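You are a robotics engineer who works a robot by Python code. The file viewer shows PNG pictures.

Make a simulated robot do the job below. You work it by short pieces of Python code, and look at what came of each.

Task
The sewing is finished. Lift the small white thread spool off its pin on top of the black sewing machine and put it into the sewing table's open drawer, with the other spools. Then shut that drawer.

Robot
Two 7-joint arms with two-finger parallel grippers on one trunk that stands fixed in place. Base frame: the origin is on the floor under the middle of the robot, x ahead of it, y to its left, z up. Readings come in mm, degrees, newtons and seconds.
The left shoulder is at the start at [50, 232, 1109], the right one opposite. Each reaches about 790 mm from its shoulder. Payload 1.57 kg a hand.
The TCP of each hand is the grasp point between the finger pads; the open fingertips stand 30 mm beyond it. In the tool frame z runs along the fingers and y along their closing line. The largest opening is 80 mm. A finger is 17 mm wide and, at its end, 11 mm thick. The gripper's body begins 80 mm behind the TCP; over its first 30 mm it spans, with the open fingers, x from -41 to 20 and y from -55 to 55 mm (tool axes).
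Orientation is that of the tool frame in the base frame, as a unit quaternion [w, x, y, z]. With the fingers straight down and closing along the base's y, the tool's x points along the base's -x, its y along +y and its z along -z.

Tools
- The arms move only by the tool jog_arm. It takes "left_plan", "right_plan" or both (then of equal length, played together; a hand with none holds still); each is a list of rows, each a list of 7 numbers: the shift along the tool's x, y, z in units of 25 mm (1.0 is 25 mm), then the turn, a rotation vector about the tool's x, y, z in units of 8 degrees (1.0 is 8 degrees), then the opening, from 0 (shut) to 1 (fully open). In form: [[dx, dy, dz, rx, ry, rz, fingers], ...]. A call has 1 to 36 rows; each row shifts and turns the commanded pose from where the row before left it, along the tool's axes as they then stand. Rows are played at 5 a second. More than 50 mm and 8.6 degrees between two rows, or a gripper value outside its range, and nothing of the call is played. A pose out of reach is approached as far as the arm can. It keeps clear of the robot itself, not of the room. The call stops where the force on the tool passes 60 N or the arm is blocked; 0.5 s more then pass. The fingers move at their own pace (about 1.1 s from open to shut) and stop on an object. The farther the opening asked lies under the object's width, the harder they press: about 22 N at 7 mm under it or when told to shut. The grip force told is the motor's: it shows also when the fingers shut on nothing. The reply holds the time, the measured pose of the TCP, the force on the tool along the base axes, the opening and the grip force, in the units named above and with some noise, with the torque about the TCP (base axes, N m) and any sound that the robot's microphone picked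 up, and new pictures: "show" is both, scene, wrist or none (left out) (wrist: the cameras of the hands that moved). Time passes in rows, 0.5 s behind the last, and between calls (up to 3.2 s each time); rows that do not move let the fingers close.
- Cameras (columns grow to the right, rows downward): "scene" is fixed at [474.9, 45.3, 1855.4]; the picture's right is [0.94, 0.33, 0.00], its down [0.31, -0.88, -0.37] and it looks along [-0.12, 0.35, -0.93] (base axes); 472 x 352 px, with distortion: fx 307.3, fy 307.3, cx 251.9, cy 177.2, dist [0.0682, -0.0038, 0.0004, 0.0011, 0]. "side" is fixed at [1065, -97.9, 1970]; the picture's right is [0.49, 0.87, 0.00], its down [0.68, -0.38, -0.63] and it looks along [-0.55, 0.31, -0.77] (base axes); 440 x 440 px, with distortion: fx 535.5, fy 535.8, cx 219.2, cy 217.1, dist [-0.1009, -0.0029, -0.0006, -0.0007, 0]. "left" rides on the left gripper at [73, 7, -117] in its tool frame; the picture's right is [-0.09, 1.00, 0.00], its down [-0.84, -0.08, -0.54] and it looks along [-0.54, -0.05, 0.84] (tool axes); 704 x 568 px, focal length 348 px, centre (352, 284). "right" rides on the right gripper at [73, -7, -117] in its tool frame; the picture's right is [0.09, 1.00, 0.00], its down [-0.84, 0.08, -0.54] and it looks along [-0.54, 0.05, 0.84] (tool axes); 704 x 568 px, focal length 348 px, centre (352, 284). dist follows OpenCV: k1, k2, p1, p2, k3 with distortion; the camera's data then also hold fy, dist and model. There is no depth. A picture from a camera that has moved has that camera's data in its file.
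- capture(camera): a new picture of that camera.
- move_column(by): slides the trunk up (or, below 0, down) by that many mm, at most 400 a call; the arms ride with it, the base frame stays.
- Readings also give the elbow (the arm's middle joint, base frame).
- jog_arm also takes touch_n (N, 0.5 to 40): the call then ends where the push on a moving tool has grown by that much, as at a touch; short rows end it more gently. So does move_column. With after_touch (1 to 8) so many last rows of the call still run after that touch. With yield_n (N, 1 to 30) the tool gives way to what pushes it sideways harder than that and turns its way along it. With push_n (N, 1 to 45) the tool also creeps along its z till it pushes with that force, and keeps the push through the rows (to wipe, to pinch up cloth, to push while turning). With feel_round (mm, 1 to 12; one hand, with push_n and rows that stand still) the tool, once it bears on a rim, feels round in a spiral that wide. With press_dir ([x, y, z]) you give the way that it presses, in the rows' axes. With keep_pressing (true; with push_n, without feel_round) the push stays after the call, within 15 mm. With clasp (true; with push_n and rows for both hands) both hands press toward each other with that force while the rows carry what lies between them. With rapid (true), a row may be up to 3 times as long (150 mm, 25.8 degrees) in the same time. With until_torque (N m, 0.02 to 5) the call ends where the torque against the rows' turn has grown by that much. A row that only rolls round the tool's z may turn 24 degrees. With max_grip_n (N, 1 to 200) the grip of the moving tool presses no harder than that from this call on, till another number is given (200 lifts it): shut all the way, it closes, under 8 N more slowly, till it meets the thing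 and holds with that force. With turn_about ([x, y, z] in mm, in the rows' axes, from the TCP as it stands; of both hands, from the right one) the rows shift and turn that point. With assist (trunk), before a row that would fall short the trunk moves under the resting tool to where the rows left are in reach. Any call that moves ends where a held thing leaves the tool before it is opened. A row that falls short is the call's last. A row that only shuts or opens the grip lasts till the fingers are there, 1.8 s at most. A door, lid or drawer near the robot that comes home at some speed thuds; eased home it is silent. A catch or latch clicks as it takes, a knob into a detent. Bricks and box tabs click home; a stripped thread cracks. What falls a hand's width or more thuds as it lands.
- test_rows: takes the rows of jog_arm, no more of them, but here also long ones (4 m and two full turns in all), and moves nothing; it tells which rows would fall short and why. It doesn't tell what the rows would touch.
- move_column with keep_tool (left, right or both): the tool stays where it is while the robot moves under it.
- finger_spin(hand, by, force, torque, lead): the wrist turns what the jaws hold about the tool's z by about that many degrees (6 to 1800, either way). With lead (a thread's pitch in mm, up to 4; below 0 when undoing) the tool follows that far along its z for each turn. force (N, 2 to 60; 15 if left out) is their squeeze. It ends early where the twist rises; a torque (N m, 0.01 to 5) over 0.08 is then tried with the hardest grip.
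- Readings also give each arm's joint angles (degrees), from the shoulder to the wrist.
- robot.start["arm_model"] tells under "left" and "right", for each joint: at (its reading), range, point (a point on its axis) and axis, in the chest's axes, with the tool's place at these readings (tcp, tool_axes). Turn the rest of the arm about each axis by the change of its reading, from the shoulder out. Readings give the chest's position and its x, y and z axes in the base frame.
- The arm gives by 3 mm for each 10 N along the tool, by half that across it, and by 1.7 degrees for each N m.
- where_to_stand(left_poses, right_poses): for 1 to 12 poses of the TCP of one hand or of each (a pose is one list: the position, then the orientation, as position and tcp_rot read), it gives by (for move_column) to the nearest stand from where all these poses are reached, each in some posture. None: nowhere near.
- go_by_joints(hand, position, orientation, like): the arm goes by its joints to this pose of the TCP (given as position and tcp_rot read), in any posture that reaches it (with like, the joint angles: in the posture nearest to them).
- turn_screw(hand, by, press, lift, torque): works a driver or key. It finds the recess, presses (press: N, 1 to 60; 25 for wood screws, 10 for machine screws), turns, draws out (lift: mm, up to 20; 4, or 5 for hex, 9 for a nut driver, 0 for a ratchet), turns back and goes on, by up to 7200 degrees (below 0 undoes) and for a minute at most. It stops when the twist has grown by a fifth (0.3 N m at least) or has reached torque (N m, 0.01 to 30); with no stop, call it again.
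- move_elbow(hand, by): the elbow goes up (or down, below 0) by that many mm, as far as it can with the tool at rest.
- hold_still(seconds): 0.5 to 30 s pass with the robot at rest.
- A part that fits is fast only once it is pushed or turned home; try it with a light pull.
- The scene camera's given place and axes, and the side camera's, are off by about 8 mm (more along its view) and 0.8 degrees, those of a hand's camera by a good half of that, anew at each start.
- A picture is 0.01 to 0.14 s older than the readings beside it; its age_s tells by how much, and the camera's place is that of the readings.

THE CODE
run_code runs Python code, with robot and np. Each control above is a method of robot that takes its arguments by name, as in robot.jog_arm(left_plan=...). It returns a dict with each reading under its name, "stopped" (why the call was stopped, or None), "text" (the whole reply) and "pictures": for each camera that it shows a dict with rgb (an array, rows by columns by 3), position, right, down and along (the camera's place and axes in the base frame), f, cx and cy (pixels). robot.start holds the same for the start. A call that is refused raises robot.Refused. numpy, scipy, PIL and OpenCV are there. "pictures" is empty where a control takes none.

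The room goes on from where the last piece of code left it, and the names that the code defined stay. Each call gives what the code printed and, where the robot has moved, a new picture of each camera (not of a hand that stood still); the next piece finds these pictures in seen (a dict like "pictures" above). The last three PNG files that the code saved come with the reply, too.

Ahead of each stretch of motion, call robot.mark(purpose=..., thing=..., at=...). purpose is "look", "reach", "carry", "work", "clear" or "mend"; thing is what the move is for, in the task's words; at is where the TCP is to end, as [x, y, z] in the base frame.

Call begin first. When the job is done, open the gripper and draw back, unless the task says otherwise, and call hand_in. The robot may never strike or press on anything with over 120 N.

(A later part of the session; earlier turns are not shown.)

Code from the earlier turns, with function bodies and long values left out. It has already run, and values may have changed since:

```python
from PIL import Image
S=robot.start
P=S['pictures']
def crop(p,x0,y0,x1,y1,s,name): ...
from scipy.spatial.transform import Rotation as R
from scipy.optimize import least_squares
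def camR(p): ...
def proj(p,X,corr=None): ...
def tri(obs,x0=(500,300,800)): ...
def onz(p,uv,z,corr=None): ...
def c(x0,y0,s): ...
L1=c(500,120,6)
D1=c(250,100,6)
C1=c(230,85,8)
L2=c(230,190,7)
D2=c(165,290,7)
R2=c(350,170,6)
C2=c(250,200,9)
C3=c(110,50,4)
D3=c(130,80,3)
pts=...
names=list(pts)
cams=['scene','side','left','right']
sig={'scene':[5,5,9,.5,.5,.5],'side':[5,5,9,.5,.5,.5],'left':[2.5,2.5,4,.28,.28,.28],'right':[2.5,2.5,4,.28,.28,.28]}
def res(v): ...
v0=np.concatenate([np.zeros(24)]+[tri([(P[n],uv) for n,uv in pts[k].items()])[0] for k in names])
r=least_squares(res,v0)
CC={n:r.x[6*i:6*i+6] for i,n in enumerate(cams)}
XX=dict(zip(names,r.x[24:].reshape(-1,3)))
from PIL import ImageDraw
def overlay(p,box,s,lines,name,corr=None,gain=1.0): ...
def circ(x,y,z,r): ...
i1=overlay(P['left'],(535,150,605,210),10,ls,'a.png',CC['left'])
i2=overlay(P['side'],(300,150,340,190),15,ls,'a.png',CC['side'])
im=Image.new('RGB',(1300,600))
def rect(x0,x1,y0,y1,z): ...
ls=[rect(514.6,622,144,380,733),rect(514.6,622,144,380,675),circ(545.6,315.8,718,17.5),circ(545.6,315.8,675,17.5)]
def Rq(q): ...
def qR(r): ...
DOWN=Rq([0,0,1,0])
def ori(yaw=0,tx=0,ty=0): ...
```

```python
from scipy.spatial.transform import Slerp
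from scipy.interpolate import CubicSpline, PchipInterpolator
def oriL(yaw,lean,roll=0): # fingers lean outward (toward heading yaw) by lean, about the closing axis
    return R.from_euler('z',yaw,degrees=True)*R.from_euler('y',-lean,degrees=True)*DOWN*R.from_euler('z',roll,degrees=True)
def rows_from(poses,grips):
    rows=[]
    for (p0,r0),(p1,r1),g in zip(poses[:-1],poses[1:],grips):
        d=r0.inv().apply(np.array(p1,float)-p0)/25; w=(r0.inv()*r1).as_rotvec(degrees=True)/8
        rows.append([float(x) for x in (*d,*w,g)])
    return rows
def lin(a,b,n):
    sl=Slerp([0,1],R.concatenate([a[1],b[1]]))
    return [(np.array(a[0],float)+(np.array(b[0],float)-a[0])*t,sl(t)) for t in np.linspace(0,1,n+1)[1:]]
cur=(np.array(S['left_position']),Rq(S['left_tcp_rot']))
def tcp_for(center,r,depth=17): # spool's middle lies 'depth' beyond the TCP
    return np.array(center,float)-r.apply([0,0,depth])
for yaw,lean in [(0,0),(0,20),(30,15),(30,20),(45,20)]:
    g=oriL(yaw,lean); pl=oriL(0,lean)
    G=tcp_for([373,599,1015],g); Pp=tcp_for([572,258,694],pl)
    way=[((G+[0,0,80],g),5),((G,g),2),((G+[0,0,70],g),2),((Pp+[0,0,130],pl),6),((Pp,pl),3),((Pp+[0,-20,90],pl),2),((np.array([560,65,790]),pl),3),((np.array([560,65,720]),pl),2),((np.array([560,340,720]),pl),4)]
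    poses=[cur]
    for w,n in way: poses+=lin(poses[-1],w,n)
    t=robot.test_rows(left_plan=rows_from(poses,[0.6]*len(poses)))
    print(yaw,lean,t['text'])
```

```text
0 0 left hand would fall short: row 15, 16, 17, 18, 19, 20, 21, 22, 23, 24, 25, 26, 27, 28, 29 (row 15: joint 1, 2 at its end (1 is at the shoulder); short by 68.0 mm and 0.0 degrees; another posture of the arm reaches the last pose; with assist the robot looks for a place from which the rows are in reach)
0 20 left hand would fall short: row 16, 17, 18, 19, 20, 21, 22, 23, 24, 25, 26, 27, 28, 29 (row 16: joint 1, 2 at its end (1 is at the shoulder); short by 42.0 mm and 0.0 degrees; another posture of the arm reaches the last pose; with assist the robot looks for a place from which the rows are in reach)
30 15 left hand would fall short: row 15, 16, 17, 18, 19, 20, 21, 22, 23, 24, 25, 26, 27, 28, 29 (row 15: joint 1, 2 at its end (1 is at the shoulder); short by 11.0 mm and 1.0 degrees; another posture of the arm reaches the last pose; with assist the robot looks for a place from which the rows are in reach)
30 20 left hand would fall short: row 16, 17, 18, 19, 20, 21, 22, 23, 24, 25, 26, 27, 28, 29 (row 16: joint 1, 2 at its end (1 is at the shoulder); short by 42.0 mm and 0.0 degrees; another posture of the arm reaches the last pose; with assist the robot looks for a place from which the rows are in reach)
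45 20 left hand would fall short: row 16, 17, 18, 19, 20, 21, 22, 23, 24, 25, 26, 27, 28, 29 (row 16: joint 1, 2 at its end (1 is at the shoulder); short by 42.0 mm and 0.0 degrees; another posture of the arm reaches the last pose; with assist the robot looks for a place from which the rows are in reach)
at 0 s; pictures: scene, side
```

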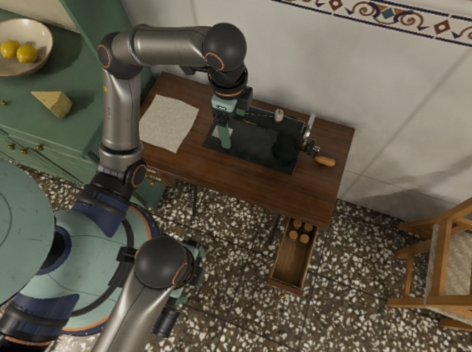

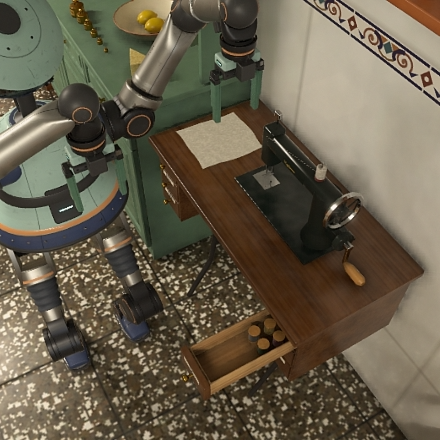

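```python
AM=S['arm_model']
def fk(hand,q,chest=np.array([0.9,0.5,1109.5])):
    m=AM[hand]; Rm=np.eye(3); t=np.zeros(3); Js=[]; As=[]
    for i in range(7):
        p=np.array(m['point'][i]); a=np.array(m['axis'][i]); a=a/np.linalg.norm(a)
        Js.append(Rm@p+t+chest); As.append(Rm@a)
        Ri=R.from_rotvec(a*np.radians(q[i]-m['at'][i])).as_matrix()
        t=t+Rm@(p-Ri@p); Rm=Rm@Ri
    return Rm@np.array(m['tcp'])+t+chest, R.from_matrix(Rm@np.array(m['tool_axes']).T), np.array(Js), np.array(As)
def ik(hand,p,r,q0,fix=None,w=0.02,chest=np.array([0.9,0.5,1109.5])):
    rg=np.array(AM[hand]['range'])
    def f(q):
        a,b,_,_=fk(hand,q,chest); o=[a-p,(b*r.inv()).as_rotvec(degrees=True)*5,(q-q0)*w]
        if fix: o.append([(q[fix[0]]-fix[1])*1.0])
        return np.concatenate(o)
    s=least_squares(f,np.clip(q0,rg[:,0]+.01,rg[:,1]-.01),bounds=(rg[:,0],rg[:,1]))
    return s.x,np.linalg.norm(s.fun[:6])
q0=np.array(S['left_joint angles'])
np.set_printoptions(suppress=True,linewidth=160)
for yaw,lean in [(0,20),(0,25),(25,25),(0,30)]:
    g=oriL(yaw,lean); pl=oriL(0,lean)
    G=tcp_for([373,599,1015],g); Pp=tcp_for([575,258,694],pl)
    way=[((G+[0,0,70],g),6),((G,g),2),((G+[0,0,65],g),2),((Pp+[0,0,130],pl),8),((Pp,pl),3),((Pp+[0,-20,90],pl),2),((np.array([560,65,790]),pl),3),((np.array([560,65,720]),pl),2),((np.array([560,340,720]),pl),4)]
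    print(yaw,lean); q=q0.copy(); last=cur
    for w,n in way:
        for ps in lin(last,w,n): q,e=ik('left',ps[0],ps[1],q)
        last=w; print('  ',w[0].round(),q.round(),round(e,1),fk('left',q)[2][3].round())
print('self-motion at pregrasp')
for yaw,lean in [(0,25),(25,25)]:
    g=oriL(yaw,lean); G=tcp_for([373,599,1015],g)
    for j1 in [0,30,60,90,120,150]:
        q,e=ik('left',G+[0,0,70],g,np.array([j1,75,-j1,80,140,-100,10.]),fix=(0,j1)); print(yaw,q.round(),round(e,1),fk('left',q)[2][3].round())
```

```text
0 20
   [ 367.  599. 1101.] [ 19. 108.  -4.  77. 109. -89. -14.] 0.0 [  41.  513. 1202.]
   [ 367.  599. 1031.] [ 30. 108. -26.  84. 109. -77. -13.] 0.0 [  25.  516. 1189.]
   [ 367.  599. 1096.] [ 18. 112.  -9.  77. 114. -85. -15.] 0.0 [  36.  507. 1216.]
   [569. 258. 840.] [-66. 147.  37.  87.  99. -39.  48.] 5.0 [ 289.  383. 1198.]
   [569. 258. 710.] [-66. 147.  21.  95.  84. -19.  65.] 89.2 [ 288.  387. 1194.]
   [569. 238. 800.] [-66. 147.  33.  92.  92. -32.  56.] 34.9 [ 289.  384. 1197.]
   [560  65 790] [-66. 147.  45. 106.  78. -38.  77.] 128.5 [ 289.  381. 1200.]
   [560  65 720] [-66. 147.  38. 108.  72. -30.  82.] 167.6 [ 289.  383. 1198.]
   [560 340 720] [-66. 147.  12.  89. 104. -13.  43.] 58.2 [ 287.  389. 1193.]
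0 25
   [ 366.  599. 1100.] [ 32. 108. -15.  81. 109. -85. -13.] 0.0 [  23.  515. 1192.]
   [ 366.  599. 1030.] [ 39. 110. -36.  88. 111. -71. -14.] 0.0 [   6.  513. 1189.]
   [ 366.  599. 1095.] [ 30. 111. -18.  81. 112. -81. -14.] 0.0 [  18.  510. 1204.]
   [568. 258. 839.] [-65. 147.  34.  91.  89. -34.  58.] 0.0 [ 288.  384. 1201.]
   [568. 258. 709.] [-66. 147.  20.  97.  66. -18.  82.] 86.3 [ 288.  387. 1194.]
   [568. 238. 799.] [-66. 147.  32.  95.  80. -30.  68.] 29.3 [ 289.  384. 1197.]
   [560  65 790] [-66. 147.  44. 108.  70. -37.  84.] 125.6 [ 289.  381. 1200.]
   [560  65 720] [-66. 147.  37. 109.  63. -30.  90.] 165.9 [ 289.  383. 1198.]
   [560 340 720] [-66. 147.  11.  91.  77. -10.  70.] 55.1 [ 286.  390. 1193.]
25 25
   [ 366.  596. 1100.] [ 27. 115. -17.  89. 106. -77.  17.] 0.0 [  14.  501. 1227.]
   [ 366.  596. 1030.] [ 32. 115. -32.  96. 103. -66.  20.] 0.0 [   6.  505. 1215.]
   [ 366.  596. 1095.] [ 26. 117. -19.  90. 107. -75.  17.] 0.0 [  12.  498. 1232.]
   [568. 258. 839.] [-65. 147.  34.  91.  89. -34.  58.] 0.0 [ 288.  384. 1201.]
   [568. 258. 709.] [-66. 147.  20.  97.  66. -18.  82.] 86.3 [ 288.  387. 1194.]
   [568. 238. 799.] [-66. 147.  32.  95.  80. -30.  68.] 29.3 [ 289.  384. 1197.]
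   [560  65 790] [-66. 147.  44. 108.  70. -37.  84.] 125.6 [ 289.  381. 1200.]
   [560  65 720] [-66. 147.  37. 109.  63. -30.  90.] 165.9 [ 289.  383. 1198.]
   [560 340 720] [-66. 147.  11.  91.  77. -10.  70.] 55.1 [ 286.  390. 1193.]
0 30
   [ 364.  599. 1100.] [ 42. 110. -26.  85. 111. -79. -14.] 0.0 [   3.  512. 1190.]
   [ 364.  599. 1030.] [ 46. 112. -44.  91. 113. -65. -16.] 0.0 [ -11.  510. 1188.]
   [ 364.  599. 1095.] [ 40. 111. -28.  85. 113. -76. -15.] 0.0 [   0.  510. 1196.]
   [566. 258. 839.] [ 47.  41. -46.  95.  42. -80.  37.] 0.0 [230. 416. 963.]
   [566. 258. 709.] [ 38.  36. -51.  81.  33. -61.  37.] 0.0 [212. 394. 922.]
   [566. 238. 799.] [ 44.  38. -48.  92.  37. -76.  39.] 0.0 [230. 401. 946.]
   [560  65 790] [ 49.  13. -58.  84.  23. -84.  53.] 0.0 [277. 284. 928.]
   [560  65 720] [ 45.  12. -61.  75.  19. -73.  54.] 0.0 [263. 276. 909.]
   [560 340 720] [ 38.  47. -50.  81.  44. -55.  29.] 0.0 [191. 438. 951.]
self-motion at pregrasp
0 [   0.   88.   41.   81.   86. -105.  -11.] 0.0 [  66.  527. 1112.]
0 [  30.   84.   16.   81.   80. -110.  -11.] 0.0 [  80.  526. 1097.]
0 [  60.   93.  -25.   81.   91. -100.  -11.] 0.0 [  53.  527. 1129.]
0 [  90.   92.  -53.   81.   89. -102.  -11.] 0.0 [  58.  527. 1122.]
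0 [ 120.   91.  -82.   81.   88. -103.  -11.] 0.0 [  61.  527. 1118.]
0 [ 150.   91. -111.   81.   87. -104.  -11.] 0.0 [  63.  527. 1116.]
25 [   0.   88.   39.   89.   77. -106.   18.] 0.0 [  66.  527. 1111.]
25 [  30.   83.   15.   89.   71. -111.   16.] 0.0 [  83.  526. 1093.]
25 [  60.   93.  -26.   89.   82. -101.   19.] 0.0 [  52.  527. 1129.]
25 [  90.   92.  -53.   89.   80. -103.   18.] 0.0 [  58.  527. 1121.]
25 [ 120.   91.  -83.   89.   79. -104.   18.] 0.0 [  61.  527. 1118.]
25 [ 150.   91. -112.   89.   78. -105.   18.] 0.0 [  63.  527. 1115.]
at 0 s; pictures: none, as the robot has not moved
```

```python
def oriZ(z):
    z=np.array(z,float); z/=np.linalg.norm(z); y=np.cross([0,1,0],z); y/=np.linalg.norm(y); x=np.cross(y,z)
    return R.from_matrix(np.array([x,y,z]).T)
PU=oriZ([0.42,0.55,-0.72]); print(PU.as_matrix().round(2))
for yaw,lean in [(0,25),(0,30),(-15,25),(-25,25),(-15,30),(-30,20)]:
    g=oriL(yaw,lean); pl=oriL(0,lean)
    G=tcp_for([373,599,1015],g); Pp=tcp_for([575,258,694],pl)
    way=[((G+[0,0,70],g),5),((G,g),2),((G+[0,0,70],g),2),((G+[40,-100,60],oriL(yaw*0.7,lean)),2),((Pp+[0,0,130],pl),5),((Pp,pl),3),((Pp+[0,-20,80],pl),2),((tcp_for([568,70,770],PU,30),PU),3),((tcp_for([568,80,705],PU,30),PU),2),((tcp_for([568,380,705],PU,30),PU),4)]
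    poses=[cur]
    for w,n in way: poses+=lin(poses[-1],w,n)
    t=robot.test_rows(left_plan=rows_from(poses,[0.6]*len(poses)))
    print(yaw,lean,t['text'])
print(t.keys())
q=np.array([44,38,-48,92,37,-76,39.])
for y in (70,200,380):
    q,e=ik('left',tcp_for([568,y,705],PU,30),PU,q); print(q.round(),round(e,1),fk('left',q)[2][3].round())
# machine head, in the machine's middle plane
def ony(p,uv,y,corr=None):
    r=least_squares(lambda X:proj(p,[X[0],y,X[1]],corr)-uv,[400,900]); return np.array([r.x[0],y,r.x[1]]).round(1)
for n,uv in {'bar top':D1(168,70),'head top':D1(150,170),'wheel top':D1(565,585)}.items(): print(n,ony(P['side'],uv,597,CC['side']))
```

```text
[[ 0.28 -0.86  0.42]
 [-0.83 -0.    0.55]
 [-0.48 -0.5  -0.72]]
0 25 left hand would fall short: row 17, 18, 19, 20, 21, 22, 23, 24, 25, 26, 27, 28, 29, 30 (row 17: joint 1, 2 at its end (1 is at the shoulder); short by 33.0 mm and 0.0 degrees; another posture of the arm reaches the last pose; with assist the robot looks for a place from which the rows are in reach)
0 30 every row is in reach
-15 25 every row is in reach
-25 25 every row is in reach
-15 30 every row is in reach
-30 20 left hand would fall short: row 16, 17, 18, 19, 20, 21, 22, 23, 24, 25, 26, 27, 28, 29, 30 (row 16: joint 1, 2 at its end (1 is at the shoulder); short by 5.0 mm and 0.0 degrees; another posture of the arm reaches the last pose; with assist the robot looks for a place from which the rows are in reach)
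dict_keys(['stopped', 'text', 'left hand would fall short', 'pictures'])
[ 50. -16. -60.  39.  -7. -91. 150.] 0.0 [271. 137. 938.]
[ 43.   9. -57.  68.  -4. -94. 144.] 0.0 [258. 261. 901.]
[ 38.  33. -50.  78.   4. -82. 135.] 0.0 [217. 381. 915.]
bar top [ 171.6  597.  1062.1]
head top [ 166.8  597.  1000.2]
wheel top [ 471.   597.  1013.3]
at 0 s; pictures: scene, side
```

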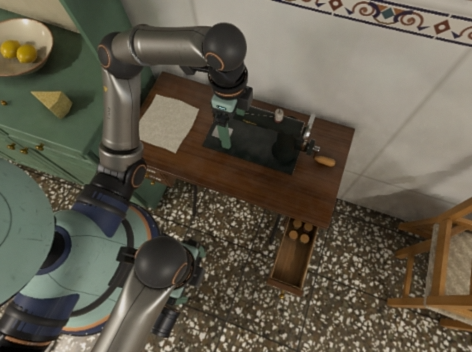

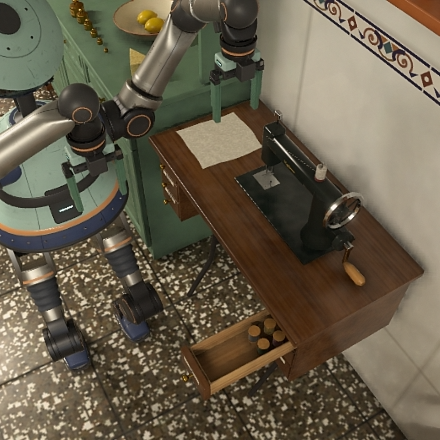

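```python
def ease(n): return 0.5-0.5*np.cos(np.pi*np.arange(1,n+1)/n)
def eased(a,b,n):
    sl=Slerp([0,1],R.concatenate([a[1],b[1]]))
    return [(np.array(a[0],float)+(np.array(b[0],float)-a[0])*t,sl(min(t,1))) for t in ease(n)]
YAW,LEAN=-18,28
g=oriL(YAW,LEAN); G=tcp_for([373,599,1015],g)
pre=(G+[-10,0,58],g)
poses=[cur]+eased(cur,pre,12)
rows=rows_from(poses,list(1-0.4*ease(12)))
print(robot.test_rows(left_plan=rows)['text'])
robot.mark(purpose='reach',thing='small white thread spool',at=[float(v) for v in G])
r1=robot.jog_arm(left_plan=rows); print(r1['text']); print(pre[0])
cmd=pre
p1=robot.capture(camera='left')['pictures']['left']
print(proj(p1,[373,599.3,1031.4],CC['left']))
```

```text
every row is in reach
time_s: 3.1
left_position: [355.8, 599.5, 1089.3]
left_tcp_rot: [0.239, 0.152, 0.958, -0.035]
left_contact_force: [-0.6, 0.3, -0.2]
left_torque: [-0.02, 0.01, -0.01]
left_gripper_width: 47.1
left_finger_force: 0.1
left_joint angles: [47.4, 101.5, -24.6, 76.3, 109.0, -91.7, -34.4]
left_elbow: [26.0, 522.6, 1152.5]
right_position: [344.7, 50.8, 1208.0]
right_tcp_rot: [0.001, 0.0, 1.0, 0.0]
right_contact_force: [0.7, -0.2, -0.5]
right_torque: [-0.02, 0.02, -0.02]
right_gripper_width: 80.2
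right_finger_force: 0.0
right_joint angles: [126.7, -3.3, -74.2, 64.2, -59.6, 115.2, -100.3]
right_elbow: [280.5, -196.3, 1287.4]
left joints allow a turn about the tool's z of: [140.0, -230.0]
trunk travel left (down, up): [-278.0, 165.0]
chest position: [0.9, 0.5, 1109.0]
chest axes: [[1.0, 0.0, 0.0], [0.0, 1.0, 0.0], [0.0, 0.0, 1.0]]
[ 355.40960219  601.46626975 1088.01010908]
[361.60961957 198.65641249]
at 3 s; pictures: scene, left, side
```

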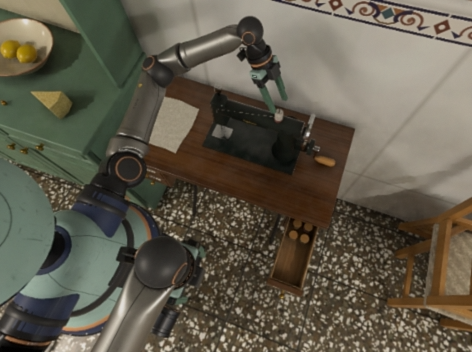

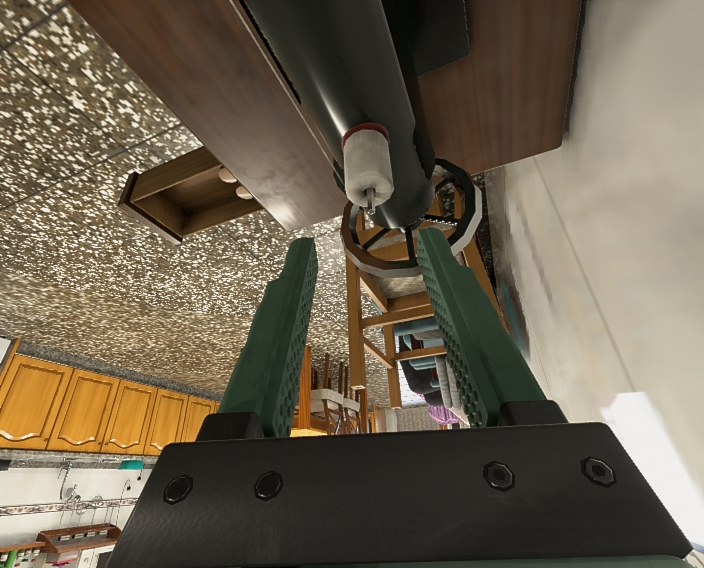

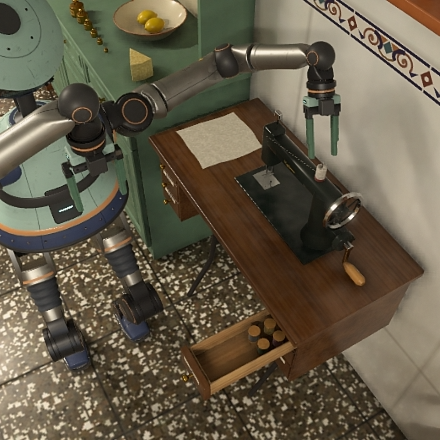

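```python
P1=dict(seen); p1=P1['left']
print({a:b for a,b in p1.items() if a!='rgb'})
T=np.array(r1['left_position']); Rr=Rq(r1['left_tcp_rot']); w=r1['left_gripper_width']/2
tips=[[T+Rr.apply([x,s*w,30]) for x in (-8.5,8.5)] for s in (-1,1)]
ls=[circ(373,599.3,1031.4,12.5),circ(373,599.3,998,12.5)]+tips
overlay(p1,(280,105,460,285),6,ls,'a.png',CC['left'])
overlay(P1['side'],(295,130,355,190),16,tips,'b.png',CC['side'])
crop(p1,105,135,305,255,6,'c.png')
```

```text
{'position': array([ 244.5,  643.3, 1157.5]), 'right': array([0.3856, 0.9214, 0.0484]), 'down': array([ 0.4375, -0.2287,  0.8696]), 'along': array([ 0.8124, -0.3142, -0.4914]), 'f': 348.1, 'cx': 352.0, 'cy': 284.0, 'age_s': 0.129}
at 3 s; pictures: a.png, b.png, c.png
```

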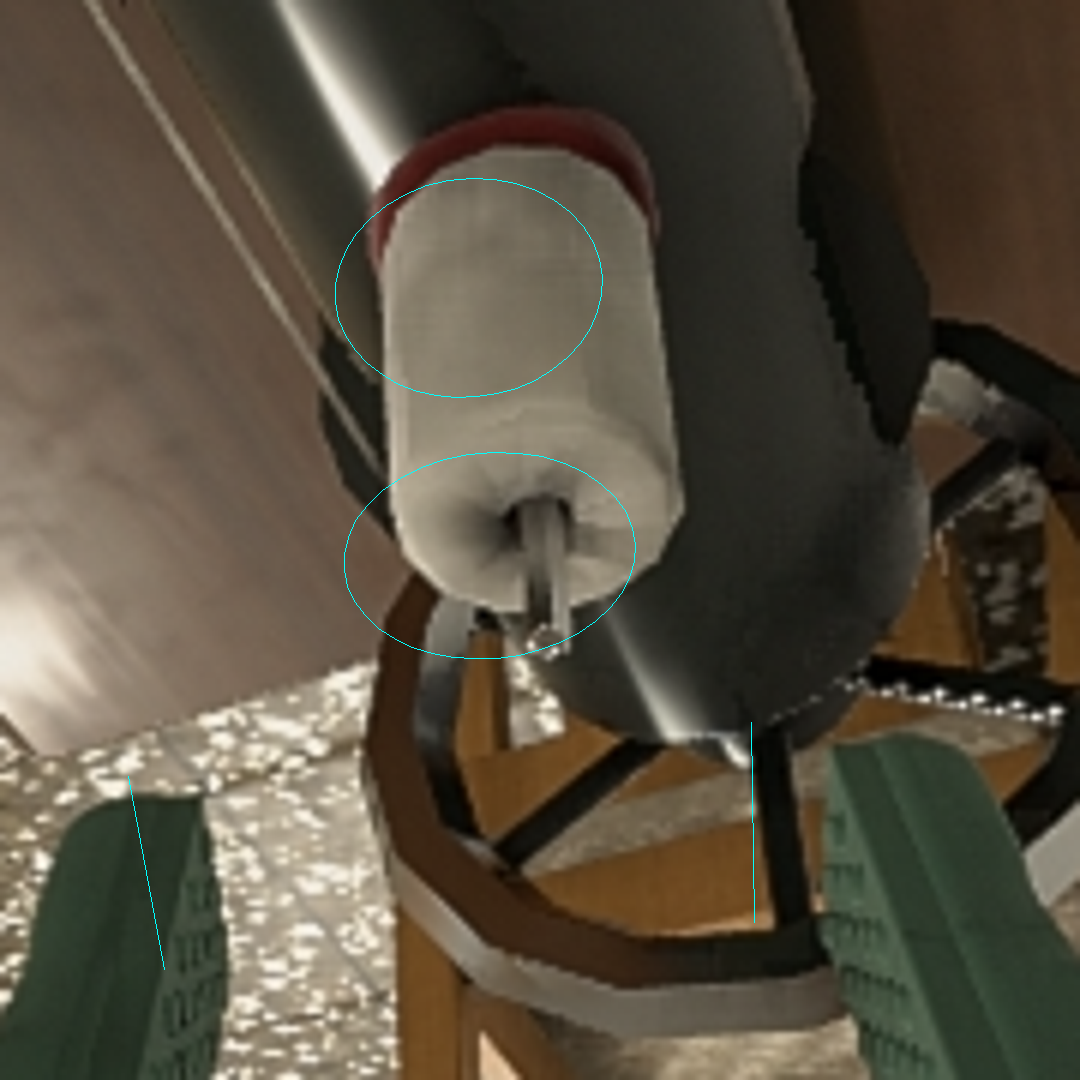

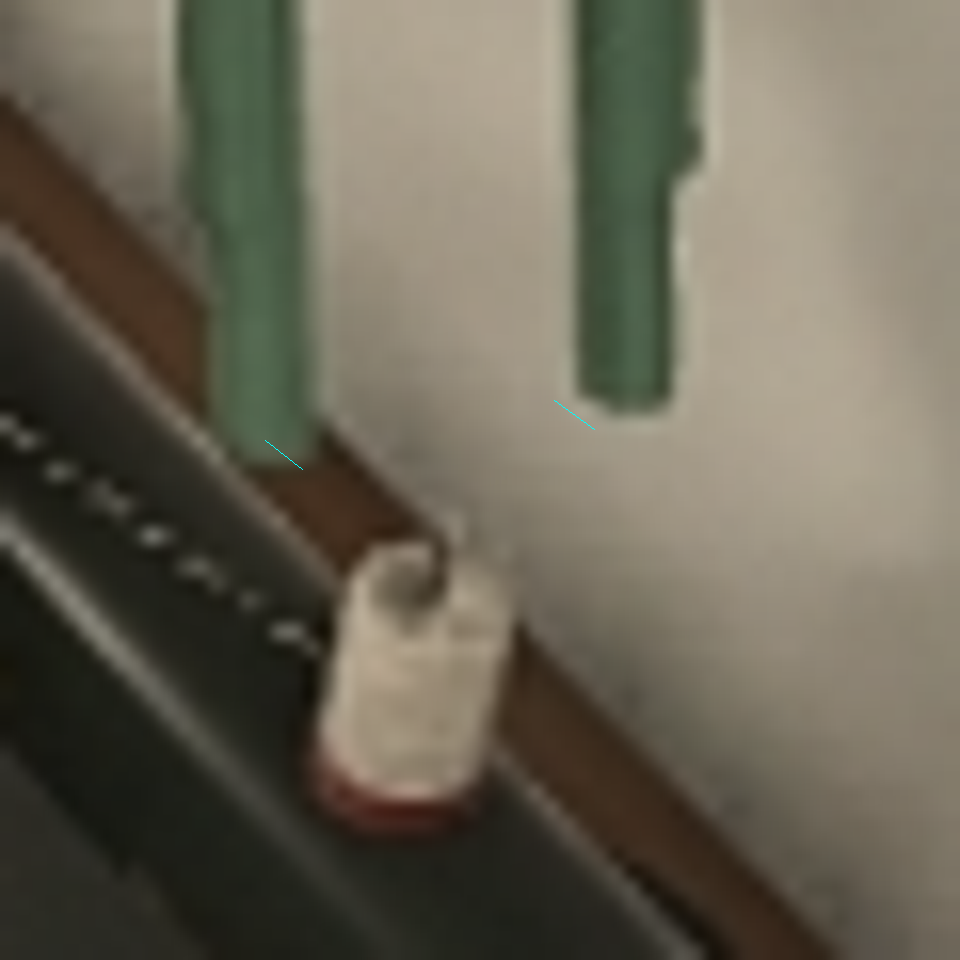

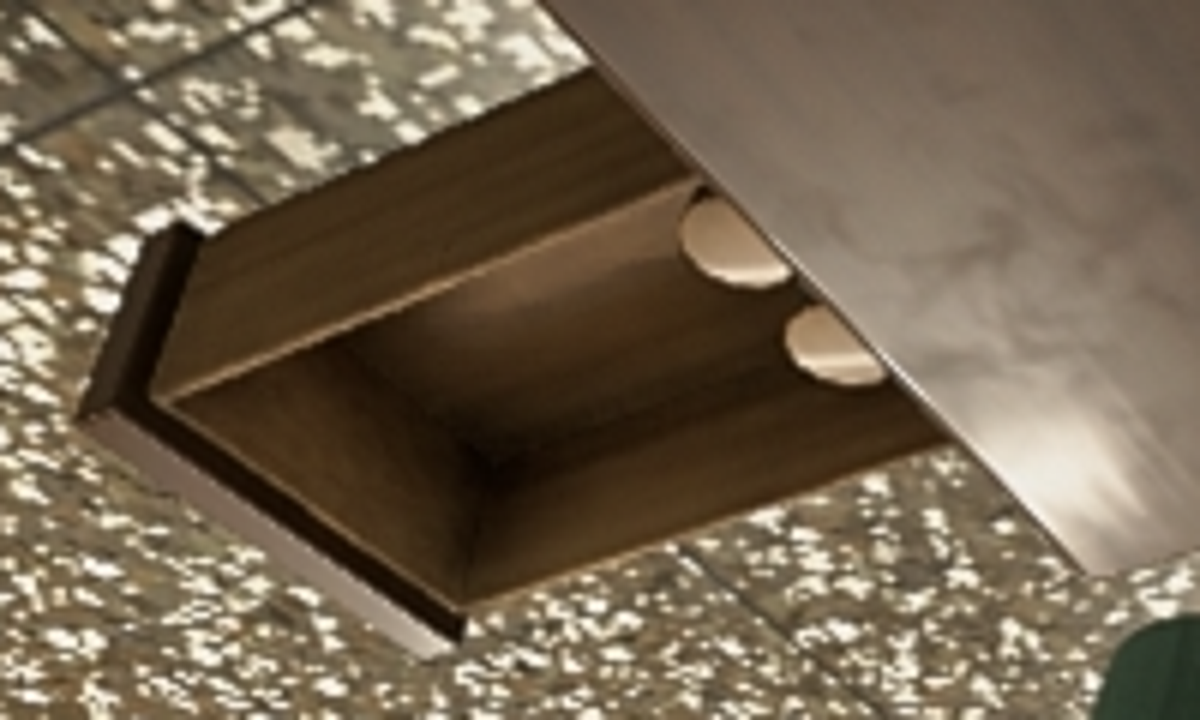

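```python
A=c(280,105,6); B=c(295,130,16); L3=c(105,135,6)
views={'scene':('scene',P['scene']),'side':('side',P['side']),'left':('left',P['left']),'right':('right',P['right']),'l1':('left',p1)}
pts['spooltop']['l1']=A(537,510); pts['pintop']['l1']=A(548,640)
pts['dFL']['l1']=L3(160,402); pts['dFR']['l1']=L3(462,612); pts['fTL']['l1']=L3(76,424); pts['fTR']['l1']=L3(424,660); pts['tabFR']['l1']=L3(1092,576)
T0=np.array(S['left_position']); R0=Rq(S['left_tcp_rot']); TR=np.array(S['right_position']); RR=Rq(S['right_tcp_rot'])
known=[('l1',T+Rr.apply([0,-w,30]),A(216,886),1.5),('l1',T+Rr.apply([0,w,30]),A(827,836),1.5),
('left',T0+R0.apply([0,-40,30]),L2(362,452),1.5),('right',TR+RR.apply([0,40,30]),R2(505,505),1.5),
('side',T+Rr.apply([0,-w-5,30]),B(268,450),0.8),('side',T+Rr.apply([0,w+5,30]),B(622,398),0.8),
('side',T0+R0.apply([0,-45,30]),D3(261,122),0.8),('side',T0+R0.apply([0,45,30]),D3(372,82),0.8)]
def bundle():
    global CC,XX
    names=list(pts); vn=[v for v in views if views[v][0]=='left']
    def res(v):
        cc={n:v[6*i:6*i+6] for i,n in enumerate(cams)}; e=v[24:24+6*len(vn)].reshape(-1,6); X=v[24+6*len(vn):].reshape(-1,3)
        out=[cc[n]/sig[n] for n in cams]+[(e/[.5,.5,.5,.1,.1,.1]).ravel()]
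        cv={n:cc[views[n][0]]+(e[vn.index(n)] if n in vn else 0) for n in views}
        for k,x in zip(names,X):
            for n,uv in pts[k].items(): out.append((proj(views[n][1],x,cv[n])-uv)/0.5)
        for n,x,uv,s in known: out.append((proj(views[n][1],x,cc[views[n][0]])-uv)/s)
        return np.concatenate(out)
    v0=np.concatenate([np.zeros(24+6*len(vn))]+[tri([(views[n][1],uv) for n,uv in pts[k].items()],XX.get(k,(560,300,700)))[0] for k in names])
    r=least_squares(res,v0)
    CC={n:r.x[6*i:6*i+6] for i,n in enumerate(cams)}
    print({n:x.round(2) for n,x in CC.items()}, np.sqrt(np.mean(r.fun**2)), r.fun[-2*len(known):].round(1))
    XX=dict(zip(names,r.x[24+6*len(vn):].reshape(-1,3)))
    for k in names: print(k,XX[k].round(1))
bundle()
sp=XX['spooltop']
ls=[circ(*sp,12.5),circ(sp[0],sp[1],sp[2]-33,12.5)]+tips
overlay(p1,(280,105,460,285),6,ls,'a.png',CC['left'])
print(Rr.inv().apply(sp-T))
```

```text
{'scene': array([ 0.31,  1.63, -1.1 , -0.38,  0.01,  0.08]), 'side': array([ 0.55, -2.88, -3.67, -0.3 , -0.47, -0.04]), 'left': array([-6.46, -0.08, -0.59, -0.06,  0.22,  0.13]), 'right': array([-0.82, -0.69, -0.12, -0.26,  0.11,  0.14])} 0.6094773916957686 [ 0.   0.1 -1.2  0.2  0.4 -0.5  0.   0.2 -0.3 -0.2 -0.4 -0.1 -0.  -0.6 -0.3 -0.6]
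spooltop [ 371.4  599.1 1025.4]
pintop [ 371.6  598.6 1039.5]
knob [565.2  97.  702.5]
s1 [543.8 312.1 714.9]
s2 [586.8 312.8 716.4]
s3 [545.8 359.1 714.4]
s4 [587.5 360.2 714. ]
dFL [512.4 140.1 731. ]
dFR [620.2 140.6 732. ]
fTL [504.9 118.4 736.1]
fTR [628.  117.7 737.9]
tabFR [647.5 362.5 774.8]
tabBR [648.4 789.6 777.7]
bedFR [470.6 510.8 785.2]
bedFL [109.1 507.4 793.5]
[16.75911545  4.02823265 63.49456459]
at 3 s; pictures: a.png
```

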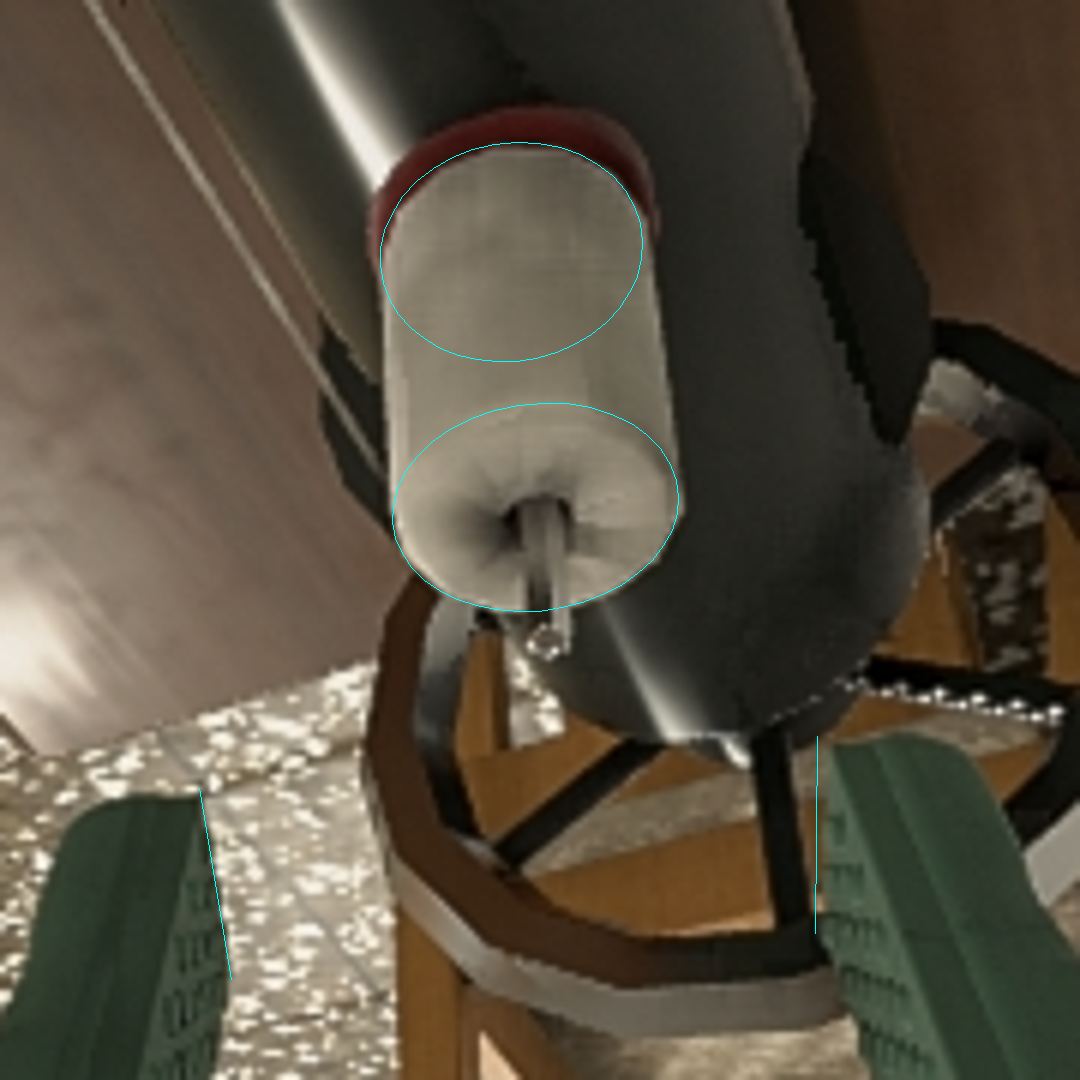

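```python
def meas(r): return (np.array(r['left_position'],float),Rq(r['left_tcp_rot']))
G=tcp_for([371.5,599.0,1011],g,20); print(G)
m=meas(r1)
poses=[m]+eased(m,(G,g),6)
rows=rows_from(poses,list(0.6-0.12*ease(6)))
print(robot.test_rows(left_plan=rows)['text'])
robot.mark(purpose='reach',thing='small white thread spool',at=[float(v) for v in G])
r2=robot.jog_arm(left_plan=rows); print(r2['text'])
p2=robot.capture(camera='left')['pictures']['left']
T2,R2r=meas(r2); w2=r2['left_gripper_width']/2
tips2=[[T2+R2r.apply([x,s*w2,30]) for x in (-8.5,8.5)] for s in (-1,1)]
overlay(p2,(280,180,460,360),6,[circ(*sp,12.5),circ(sp[0],sp[1],sp[2]-32.5,12.5)]+tips2,'a.png',CC['left'])
```

```text
[ 362.57012022  601.90149383 1028.65895186]
every row is in reach
time_s: 4.8
left_position: [361.7, 603.8, 1028.4]
left_tcp_rot: [0.239, 0.152, 0.958, -0.038]
left_contact_force: [-0.8, -0.4, 0.2]
left_torque: [0.0, 0.0, 0.01]
left_gripper_width: 37.6
left_finger_force: 0.1
left_joint angles: [50.4, 104.5, -42.1, 79.9, 114.8, -78.4, -38.1]
left_elbow: [12.1, 519.6, 1158.5]
right_position: [344.6, 50.7, 1208.0]
right_tcp_rot: [0.001, 0.0, 1.0, 0.0]
right_contact_force: [-0.3, 0.5, -0.6]
right_torque: [-0.05, 0.01, -0.01]
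right_gripper_width: 80.2
right_finger_force: 0.1
right_joint angles: [126.7, -3.3, -74.2, 64.2, -59.6, 115.2, -100.3]
right_elbow: [280.5, -196.3, 1287.4]
left joints allow a turn about the tool's z of: [130.0, -230.0]
trunk travel left (down, up): [-278.0, 165.0]
chest position: [0.9, 0.5, 1109.0]
chest axes: [[1.0, 0.0, 0.0001], [0.0, 1.0, 0.0], [-0.0001, 0.0, 1.0]]
at 5 s; pictures: scene, left, side, a.png
```

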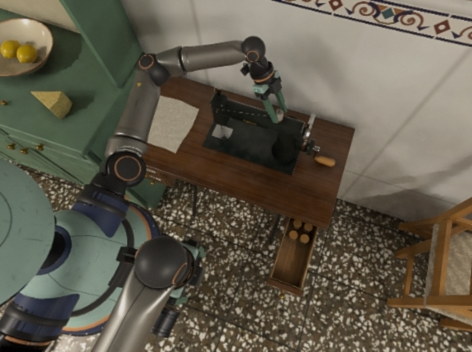

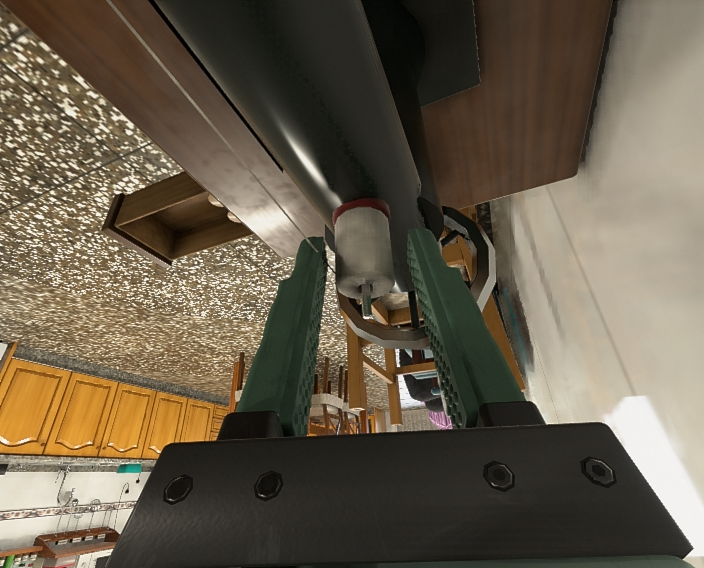

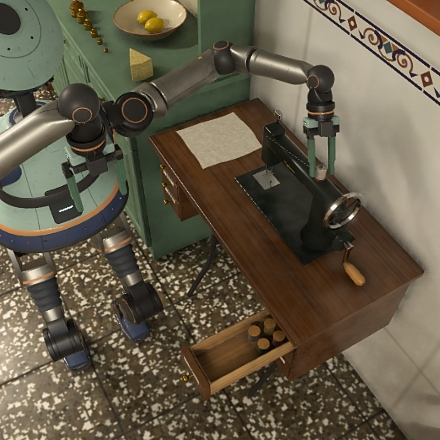

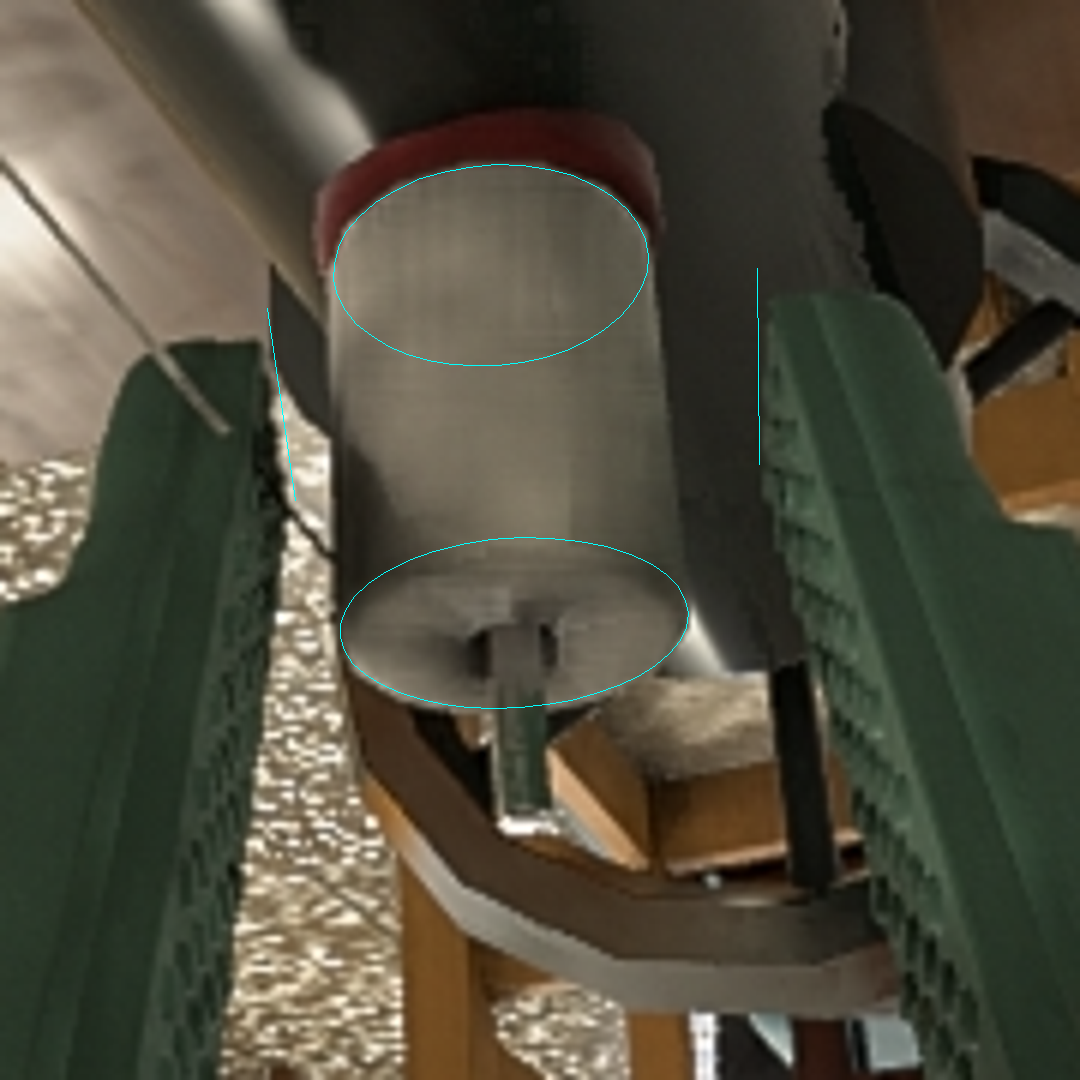

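```python
def apply_rows(c0,rows):
    p,r=np.array(c0[0],float),c0[1]
    for x in rows: p=p+r.apply(np.array(x[:3])*25); r=r*R.from_rotvec(np.array(x[3:6])*8,degrees=True)
    return (p,r)
cmd=apply_rows(cmd,rows); print(cmd[0], R2r.inv().apply(np.array([371.5,599,1011])-T2))
rows=[[0,-1.3/25,0,0,0,0,0.4],[0,0,0,0,0,0,0],[0,0,0,0,0,0,0]]
r3=robot.jog_arm(left_plan=rows,max_grip_n=14); print(r3['text']); cmd=apply_rows(cmd,rows)
```

```text
[ 362.11152418  603.52766965 1027.34897414] [-1.36465116 -1.52775824 20.4363324 ]
time_s: 5.9
left_position: [362.7, 602.6, 1030.0]
left_tcp_rot: [0.239, 0.152, 0.958, -0.039]
left_contact_force: [0.5, 0.8, -0.3]
left_mean force: [0.34, 0.34, 0.27]
left_torque: [0.02, -0.01, 0.02]
left_gripper_width: 24.4
left_finger_force: 12.8
left_joint angles: [50.4, 104.5, -42.1, 80.1, 114.7, -78.3, -38.0]
left_elbow: [12.1, 519.6, 1158.5]
right_position: [344.6, 50.7, 1208.0]
right_tcp_rot: [0.001, 0.0, 1.0, 0.0]
right_contact_force: [0.0, -0.2, -0.1]
right_mean force: [-0.04, -0.42, -0.34]
right_torque: [0.02, -0.04, 0.01]
right_gripper_width: 80.2
right_finger_force: 0.0
right_joint angles: [126.7, -3.3, -74.2, 64.2, -59.6, 115.2, -100.3]
right_elbow: [280.5, -196.3, 1287.4]
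left joints allow a turn about the tool's z of: [130.0, -230.0]
trunk travel left (down, up): [-278.0, 165.0]
chest position: [0.9, 0.5, 1109.0]
chest axes: [[1.0, 0.0, 0.0], [0.0, 1.0, 0.0], [0.0, 0.0, 1.0]]
at 6 s; pictures: scene, left, side
```

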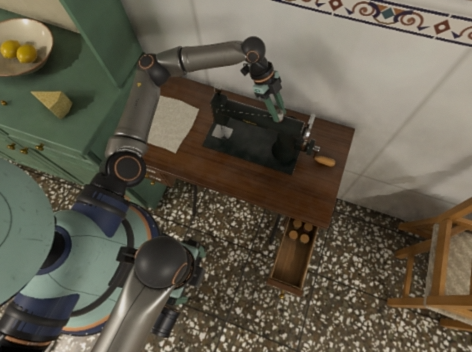

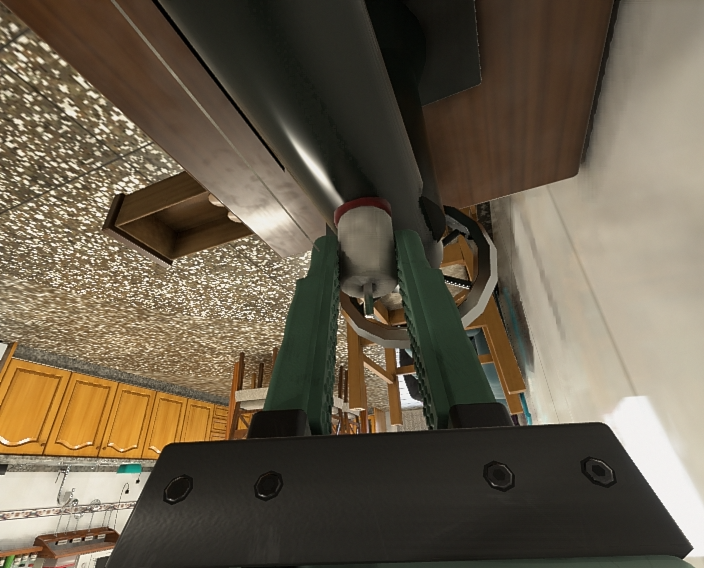

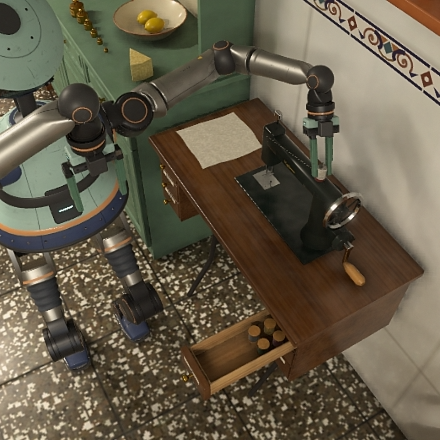

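```python
from math import comb
def bez(ps,t):
    n=len(ps)-1; return sum(comb(n,i)*(1-t)**(n-i)*t**i*np.array(p,float) for i,p in enumerate(ps))
def curve(a,ctrl,b,n,prof=None):
    ps=[a[0]]+ctrl+[b[0]]; tt=np.linspace(0,1,400); X=np.array([bez(ps,t) for t in tt])
    s=np.r_[0,np.cumsum(np.linalg.norm(np.diff(X,axis=0),axis=1))]; s/=s[-1]
    sl=Slerp([0,1],R.concatenate([a[1],b[1]]))
    return [(bez(ps,np.interp(u,s,tt)),sl(min(u,1))) for u in (ease(n) if prof is None else prof)]
P3=dict(seen)
pl=oriL(0,LEAN)
PL=tcp_for([570,256,675+18],pl,20); print(PL)
up=(cmd[0]+[0,0,62],cmd[1])
lift=eased(cmd,up,9)
over=(PL+[-4,0,70],pl)
carry=curve(up,[up[0]+[15,-110,35],over[0]+[-10,0,220]],over,19)
down=eased(over,(PL,pl),4)
rows=rows_from([cmd]+lift+carry+down,[0]*40)
print(len(rows),max(np.linalg.norm(x[:3])*25 for x in rows))
print(robot.test_rows(left_plan=rows)['text'])
q=np.array(r3['left_joint angles'])
for ps in lift[-1:]+carry+down[-1:]:
    q,e=ik('left',ps[0],ps[1],q); print(ps[0].round(),q.round(),round(e,1),fk('left',q)[2][3].round())
```

```text
[560.61056874 256.         710.65895186]
32 46.394581872938176
every row is in reach
[ 362.  602. 1089.] [ 42. 101. -20.  75. 109. -92. -35.] 0.0 [  32.  523. 1158.]
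[ 362.  599. 1090.] [ 42. 101. -20.  75. 110. -91. -34.] 0.0 [  31.  523. 1159.]
[ 364.  588. 1093.] [ 43. 102. -21.  78. 110. -91. -31.] 0.0 [  29.  522. 1161.]
[ 369.  570. 1095.] [ 43. 102. -21.  82. 110. -89. -27.] 0.0 [  27.  522. 1163.]
[ 378.  546. 1095.] [ 42. 102. -19.  87. 109. -88. -21.] 0.0 [  28.  522. 1162.]
[ 390.  517. 1091.] [ 40. 100. -16.  93. 107. -87. -14.] 0.0 [  36.  524. 1157.]
[ 405.  485. 1082.] [ 40.  92. -11.  98.  99. -91.  -5.] 0.0 [  61.  527. 1128.]
[ 423.  451. 1068.] [ 47.  83. -14. 102.  90. -96.   4.] 0.0 [  96.  524. 1095.]
[ 443.  417. 1050.] [ 51.  75. -18. 106.  84. -97.  11.] 0.0 [ 125.  516. 1073.]
[ 464.  383. 1027.] [ 53.  69. -23. 108.  77. -97.  17.] 0.0 [ 153.  504. 1055.]
[ 484.  352. 1000.] [ 53.  63. -27. 109.  70. -96.  23.] 0.0 [ 176.  490. 1037.]
[503. 323. 969.] [ 52.  57. -32. 108.  63. -95.  27.] 0.0 [ 195.  474. 1019.]
[520. 300. 936.] [ 51.  52. -36. 106.  57. -92.  30.] 0.0 [ 209.  458. 1002.]
[534. 282. 902.] [ 49.  48. -39. 104.  52. -89.  32.] 0.0 [217. 443. 986.]
[543. 269. 869.] [ 47.  45. -41. 101.  47. -85.  34.] 0.0 [221. 431. 972.]
[550. 262. 839.] [ 45.  43. -43.  98.  44. -82.  35.] 0.0 [221. 422. 961.]
[554. 258. 814.] [ 44.  41. -45.  95.  41. -79.  36.] 0.0 [221. 415. 952.]
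[556. 256. 796.] [ 42.  40. -45.  93.  39. -77.  36.] 0.0 [219. 411. 945.]
[556. 256. 784.] [ 41.  39. -46.  92.  38. -75.  37.] 0.0 [218. 409. 941.]
[557. 256. 781.] [ 41.  39. -46.  92.  38. -75.  37.] 0.0 [217. 408. 940.]
[561. 256. 711.] [ 37.  36. -49.  82.  34. -64.  35.] 0.0 [212. 392. 920.]
at 6 s; pictures: scene, side
```

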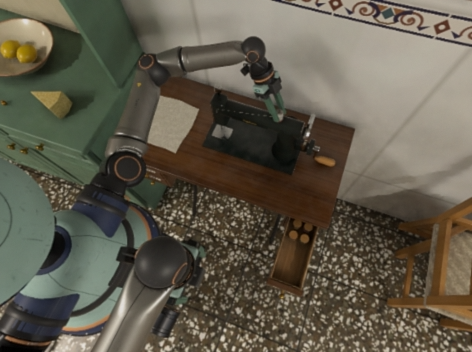

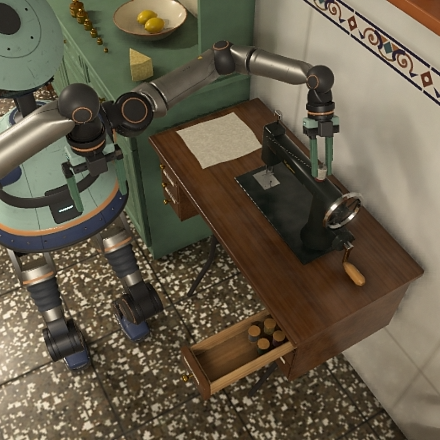

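```python
robot.mark(purpose='carry',thing='small white thread spool',at=[float(v) for v in PL])
rows=rows_from([cmd]+lift,[0]*40)
r4=robot.jog_arm(left_plan=rows); print(r4['text']); cmd=apply_rows(cmd,rows)
print(robot.test_rows(left_plan=rows_from([cmd]+carry+down,[0]*40))['text'])
crop(robot.capture(camera='side')['pictures']['side'],280,100,360,190,10,'a.png')
```

```text
time_s: 8.1
left_position: [360.8, 602.4, 1090.9]
left_tcp_rot: [0.239, 0.152, 0.958, -0.039]
left_contact_force: [-0.2, -0.3, 0.0]
left_torque: [-0.01, -0.03, 0.0]
left_gripper_width: 24.6
left_finger_force: 12.9
left_joint angles: [47.3, 98.1, -20.7, 74.4, 105.4, -94.6, -33.9]
left_elbow: [36.9, 527.6, 1147.8]
right_position: [344.7, 50.7, 1208.0]
right_tcp_rot: [0.001, 0.0, 1.0, 0.0]
right_contact_force: [0.8, -0.3, -0.1]
right_torque: [-0.02, -0.02, 0.0]
right_gripper_width: 80.2
right_finger_force: 0.2
right_joint angles: [126.7, -3.3, -74.2, 64.2, -59.6, 115.2, -100.3]
right_elbow: [280.5, -196.3, 1287.4]
left joints allow a turn about the tool's z of: [130.0, -230.0]
trunk travel left (down, up): [-278.0, 165.0]
chest position: [1.0, 0.5, 1109.0]
chest axes: [[1.0, 0.0, -0.0001], [0.0, 1.0, 0.0], [0.0001, 0.0, 1.0]]
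every row is in reach
at 8 s; pictures: scene, left, side, a.png
```

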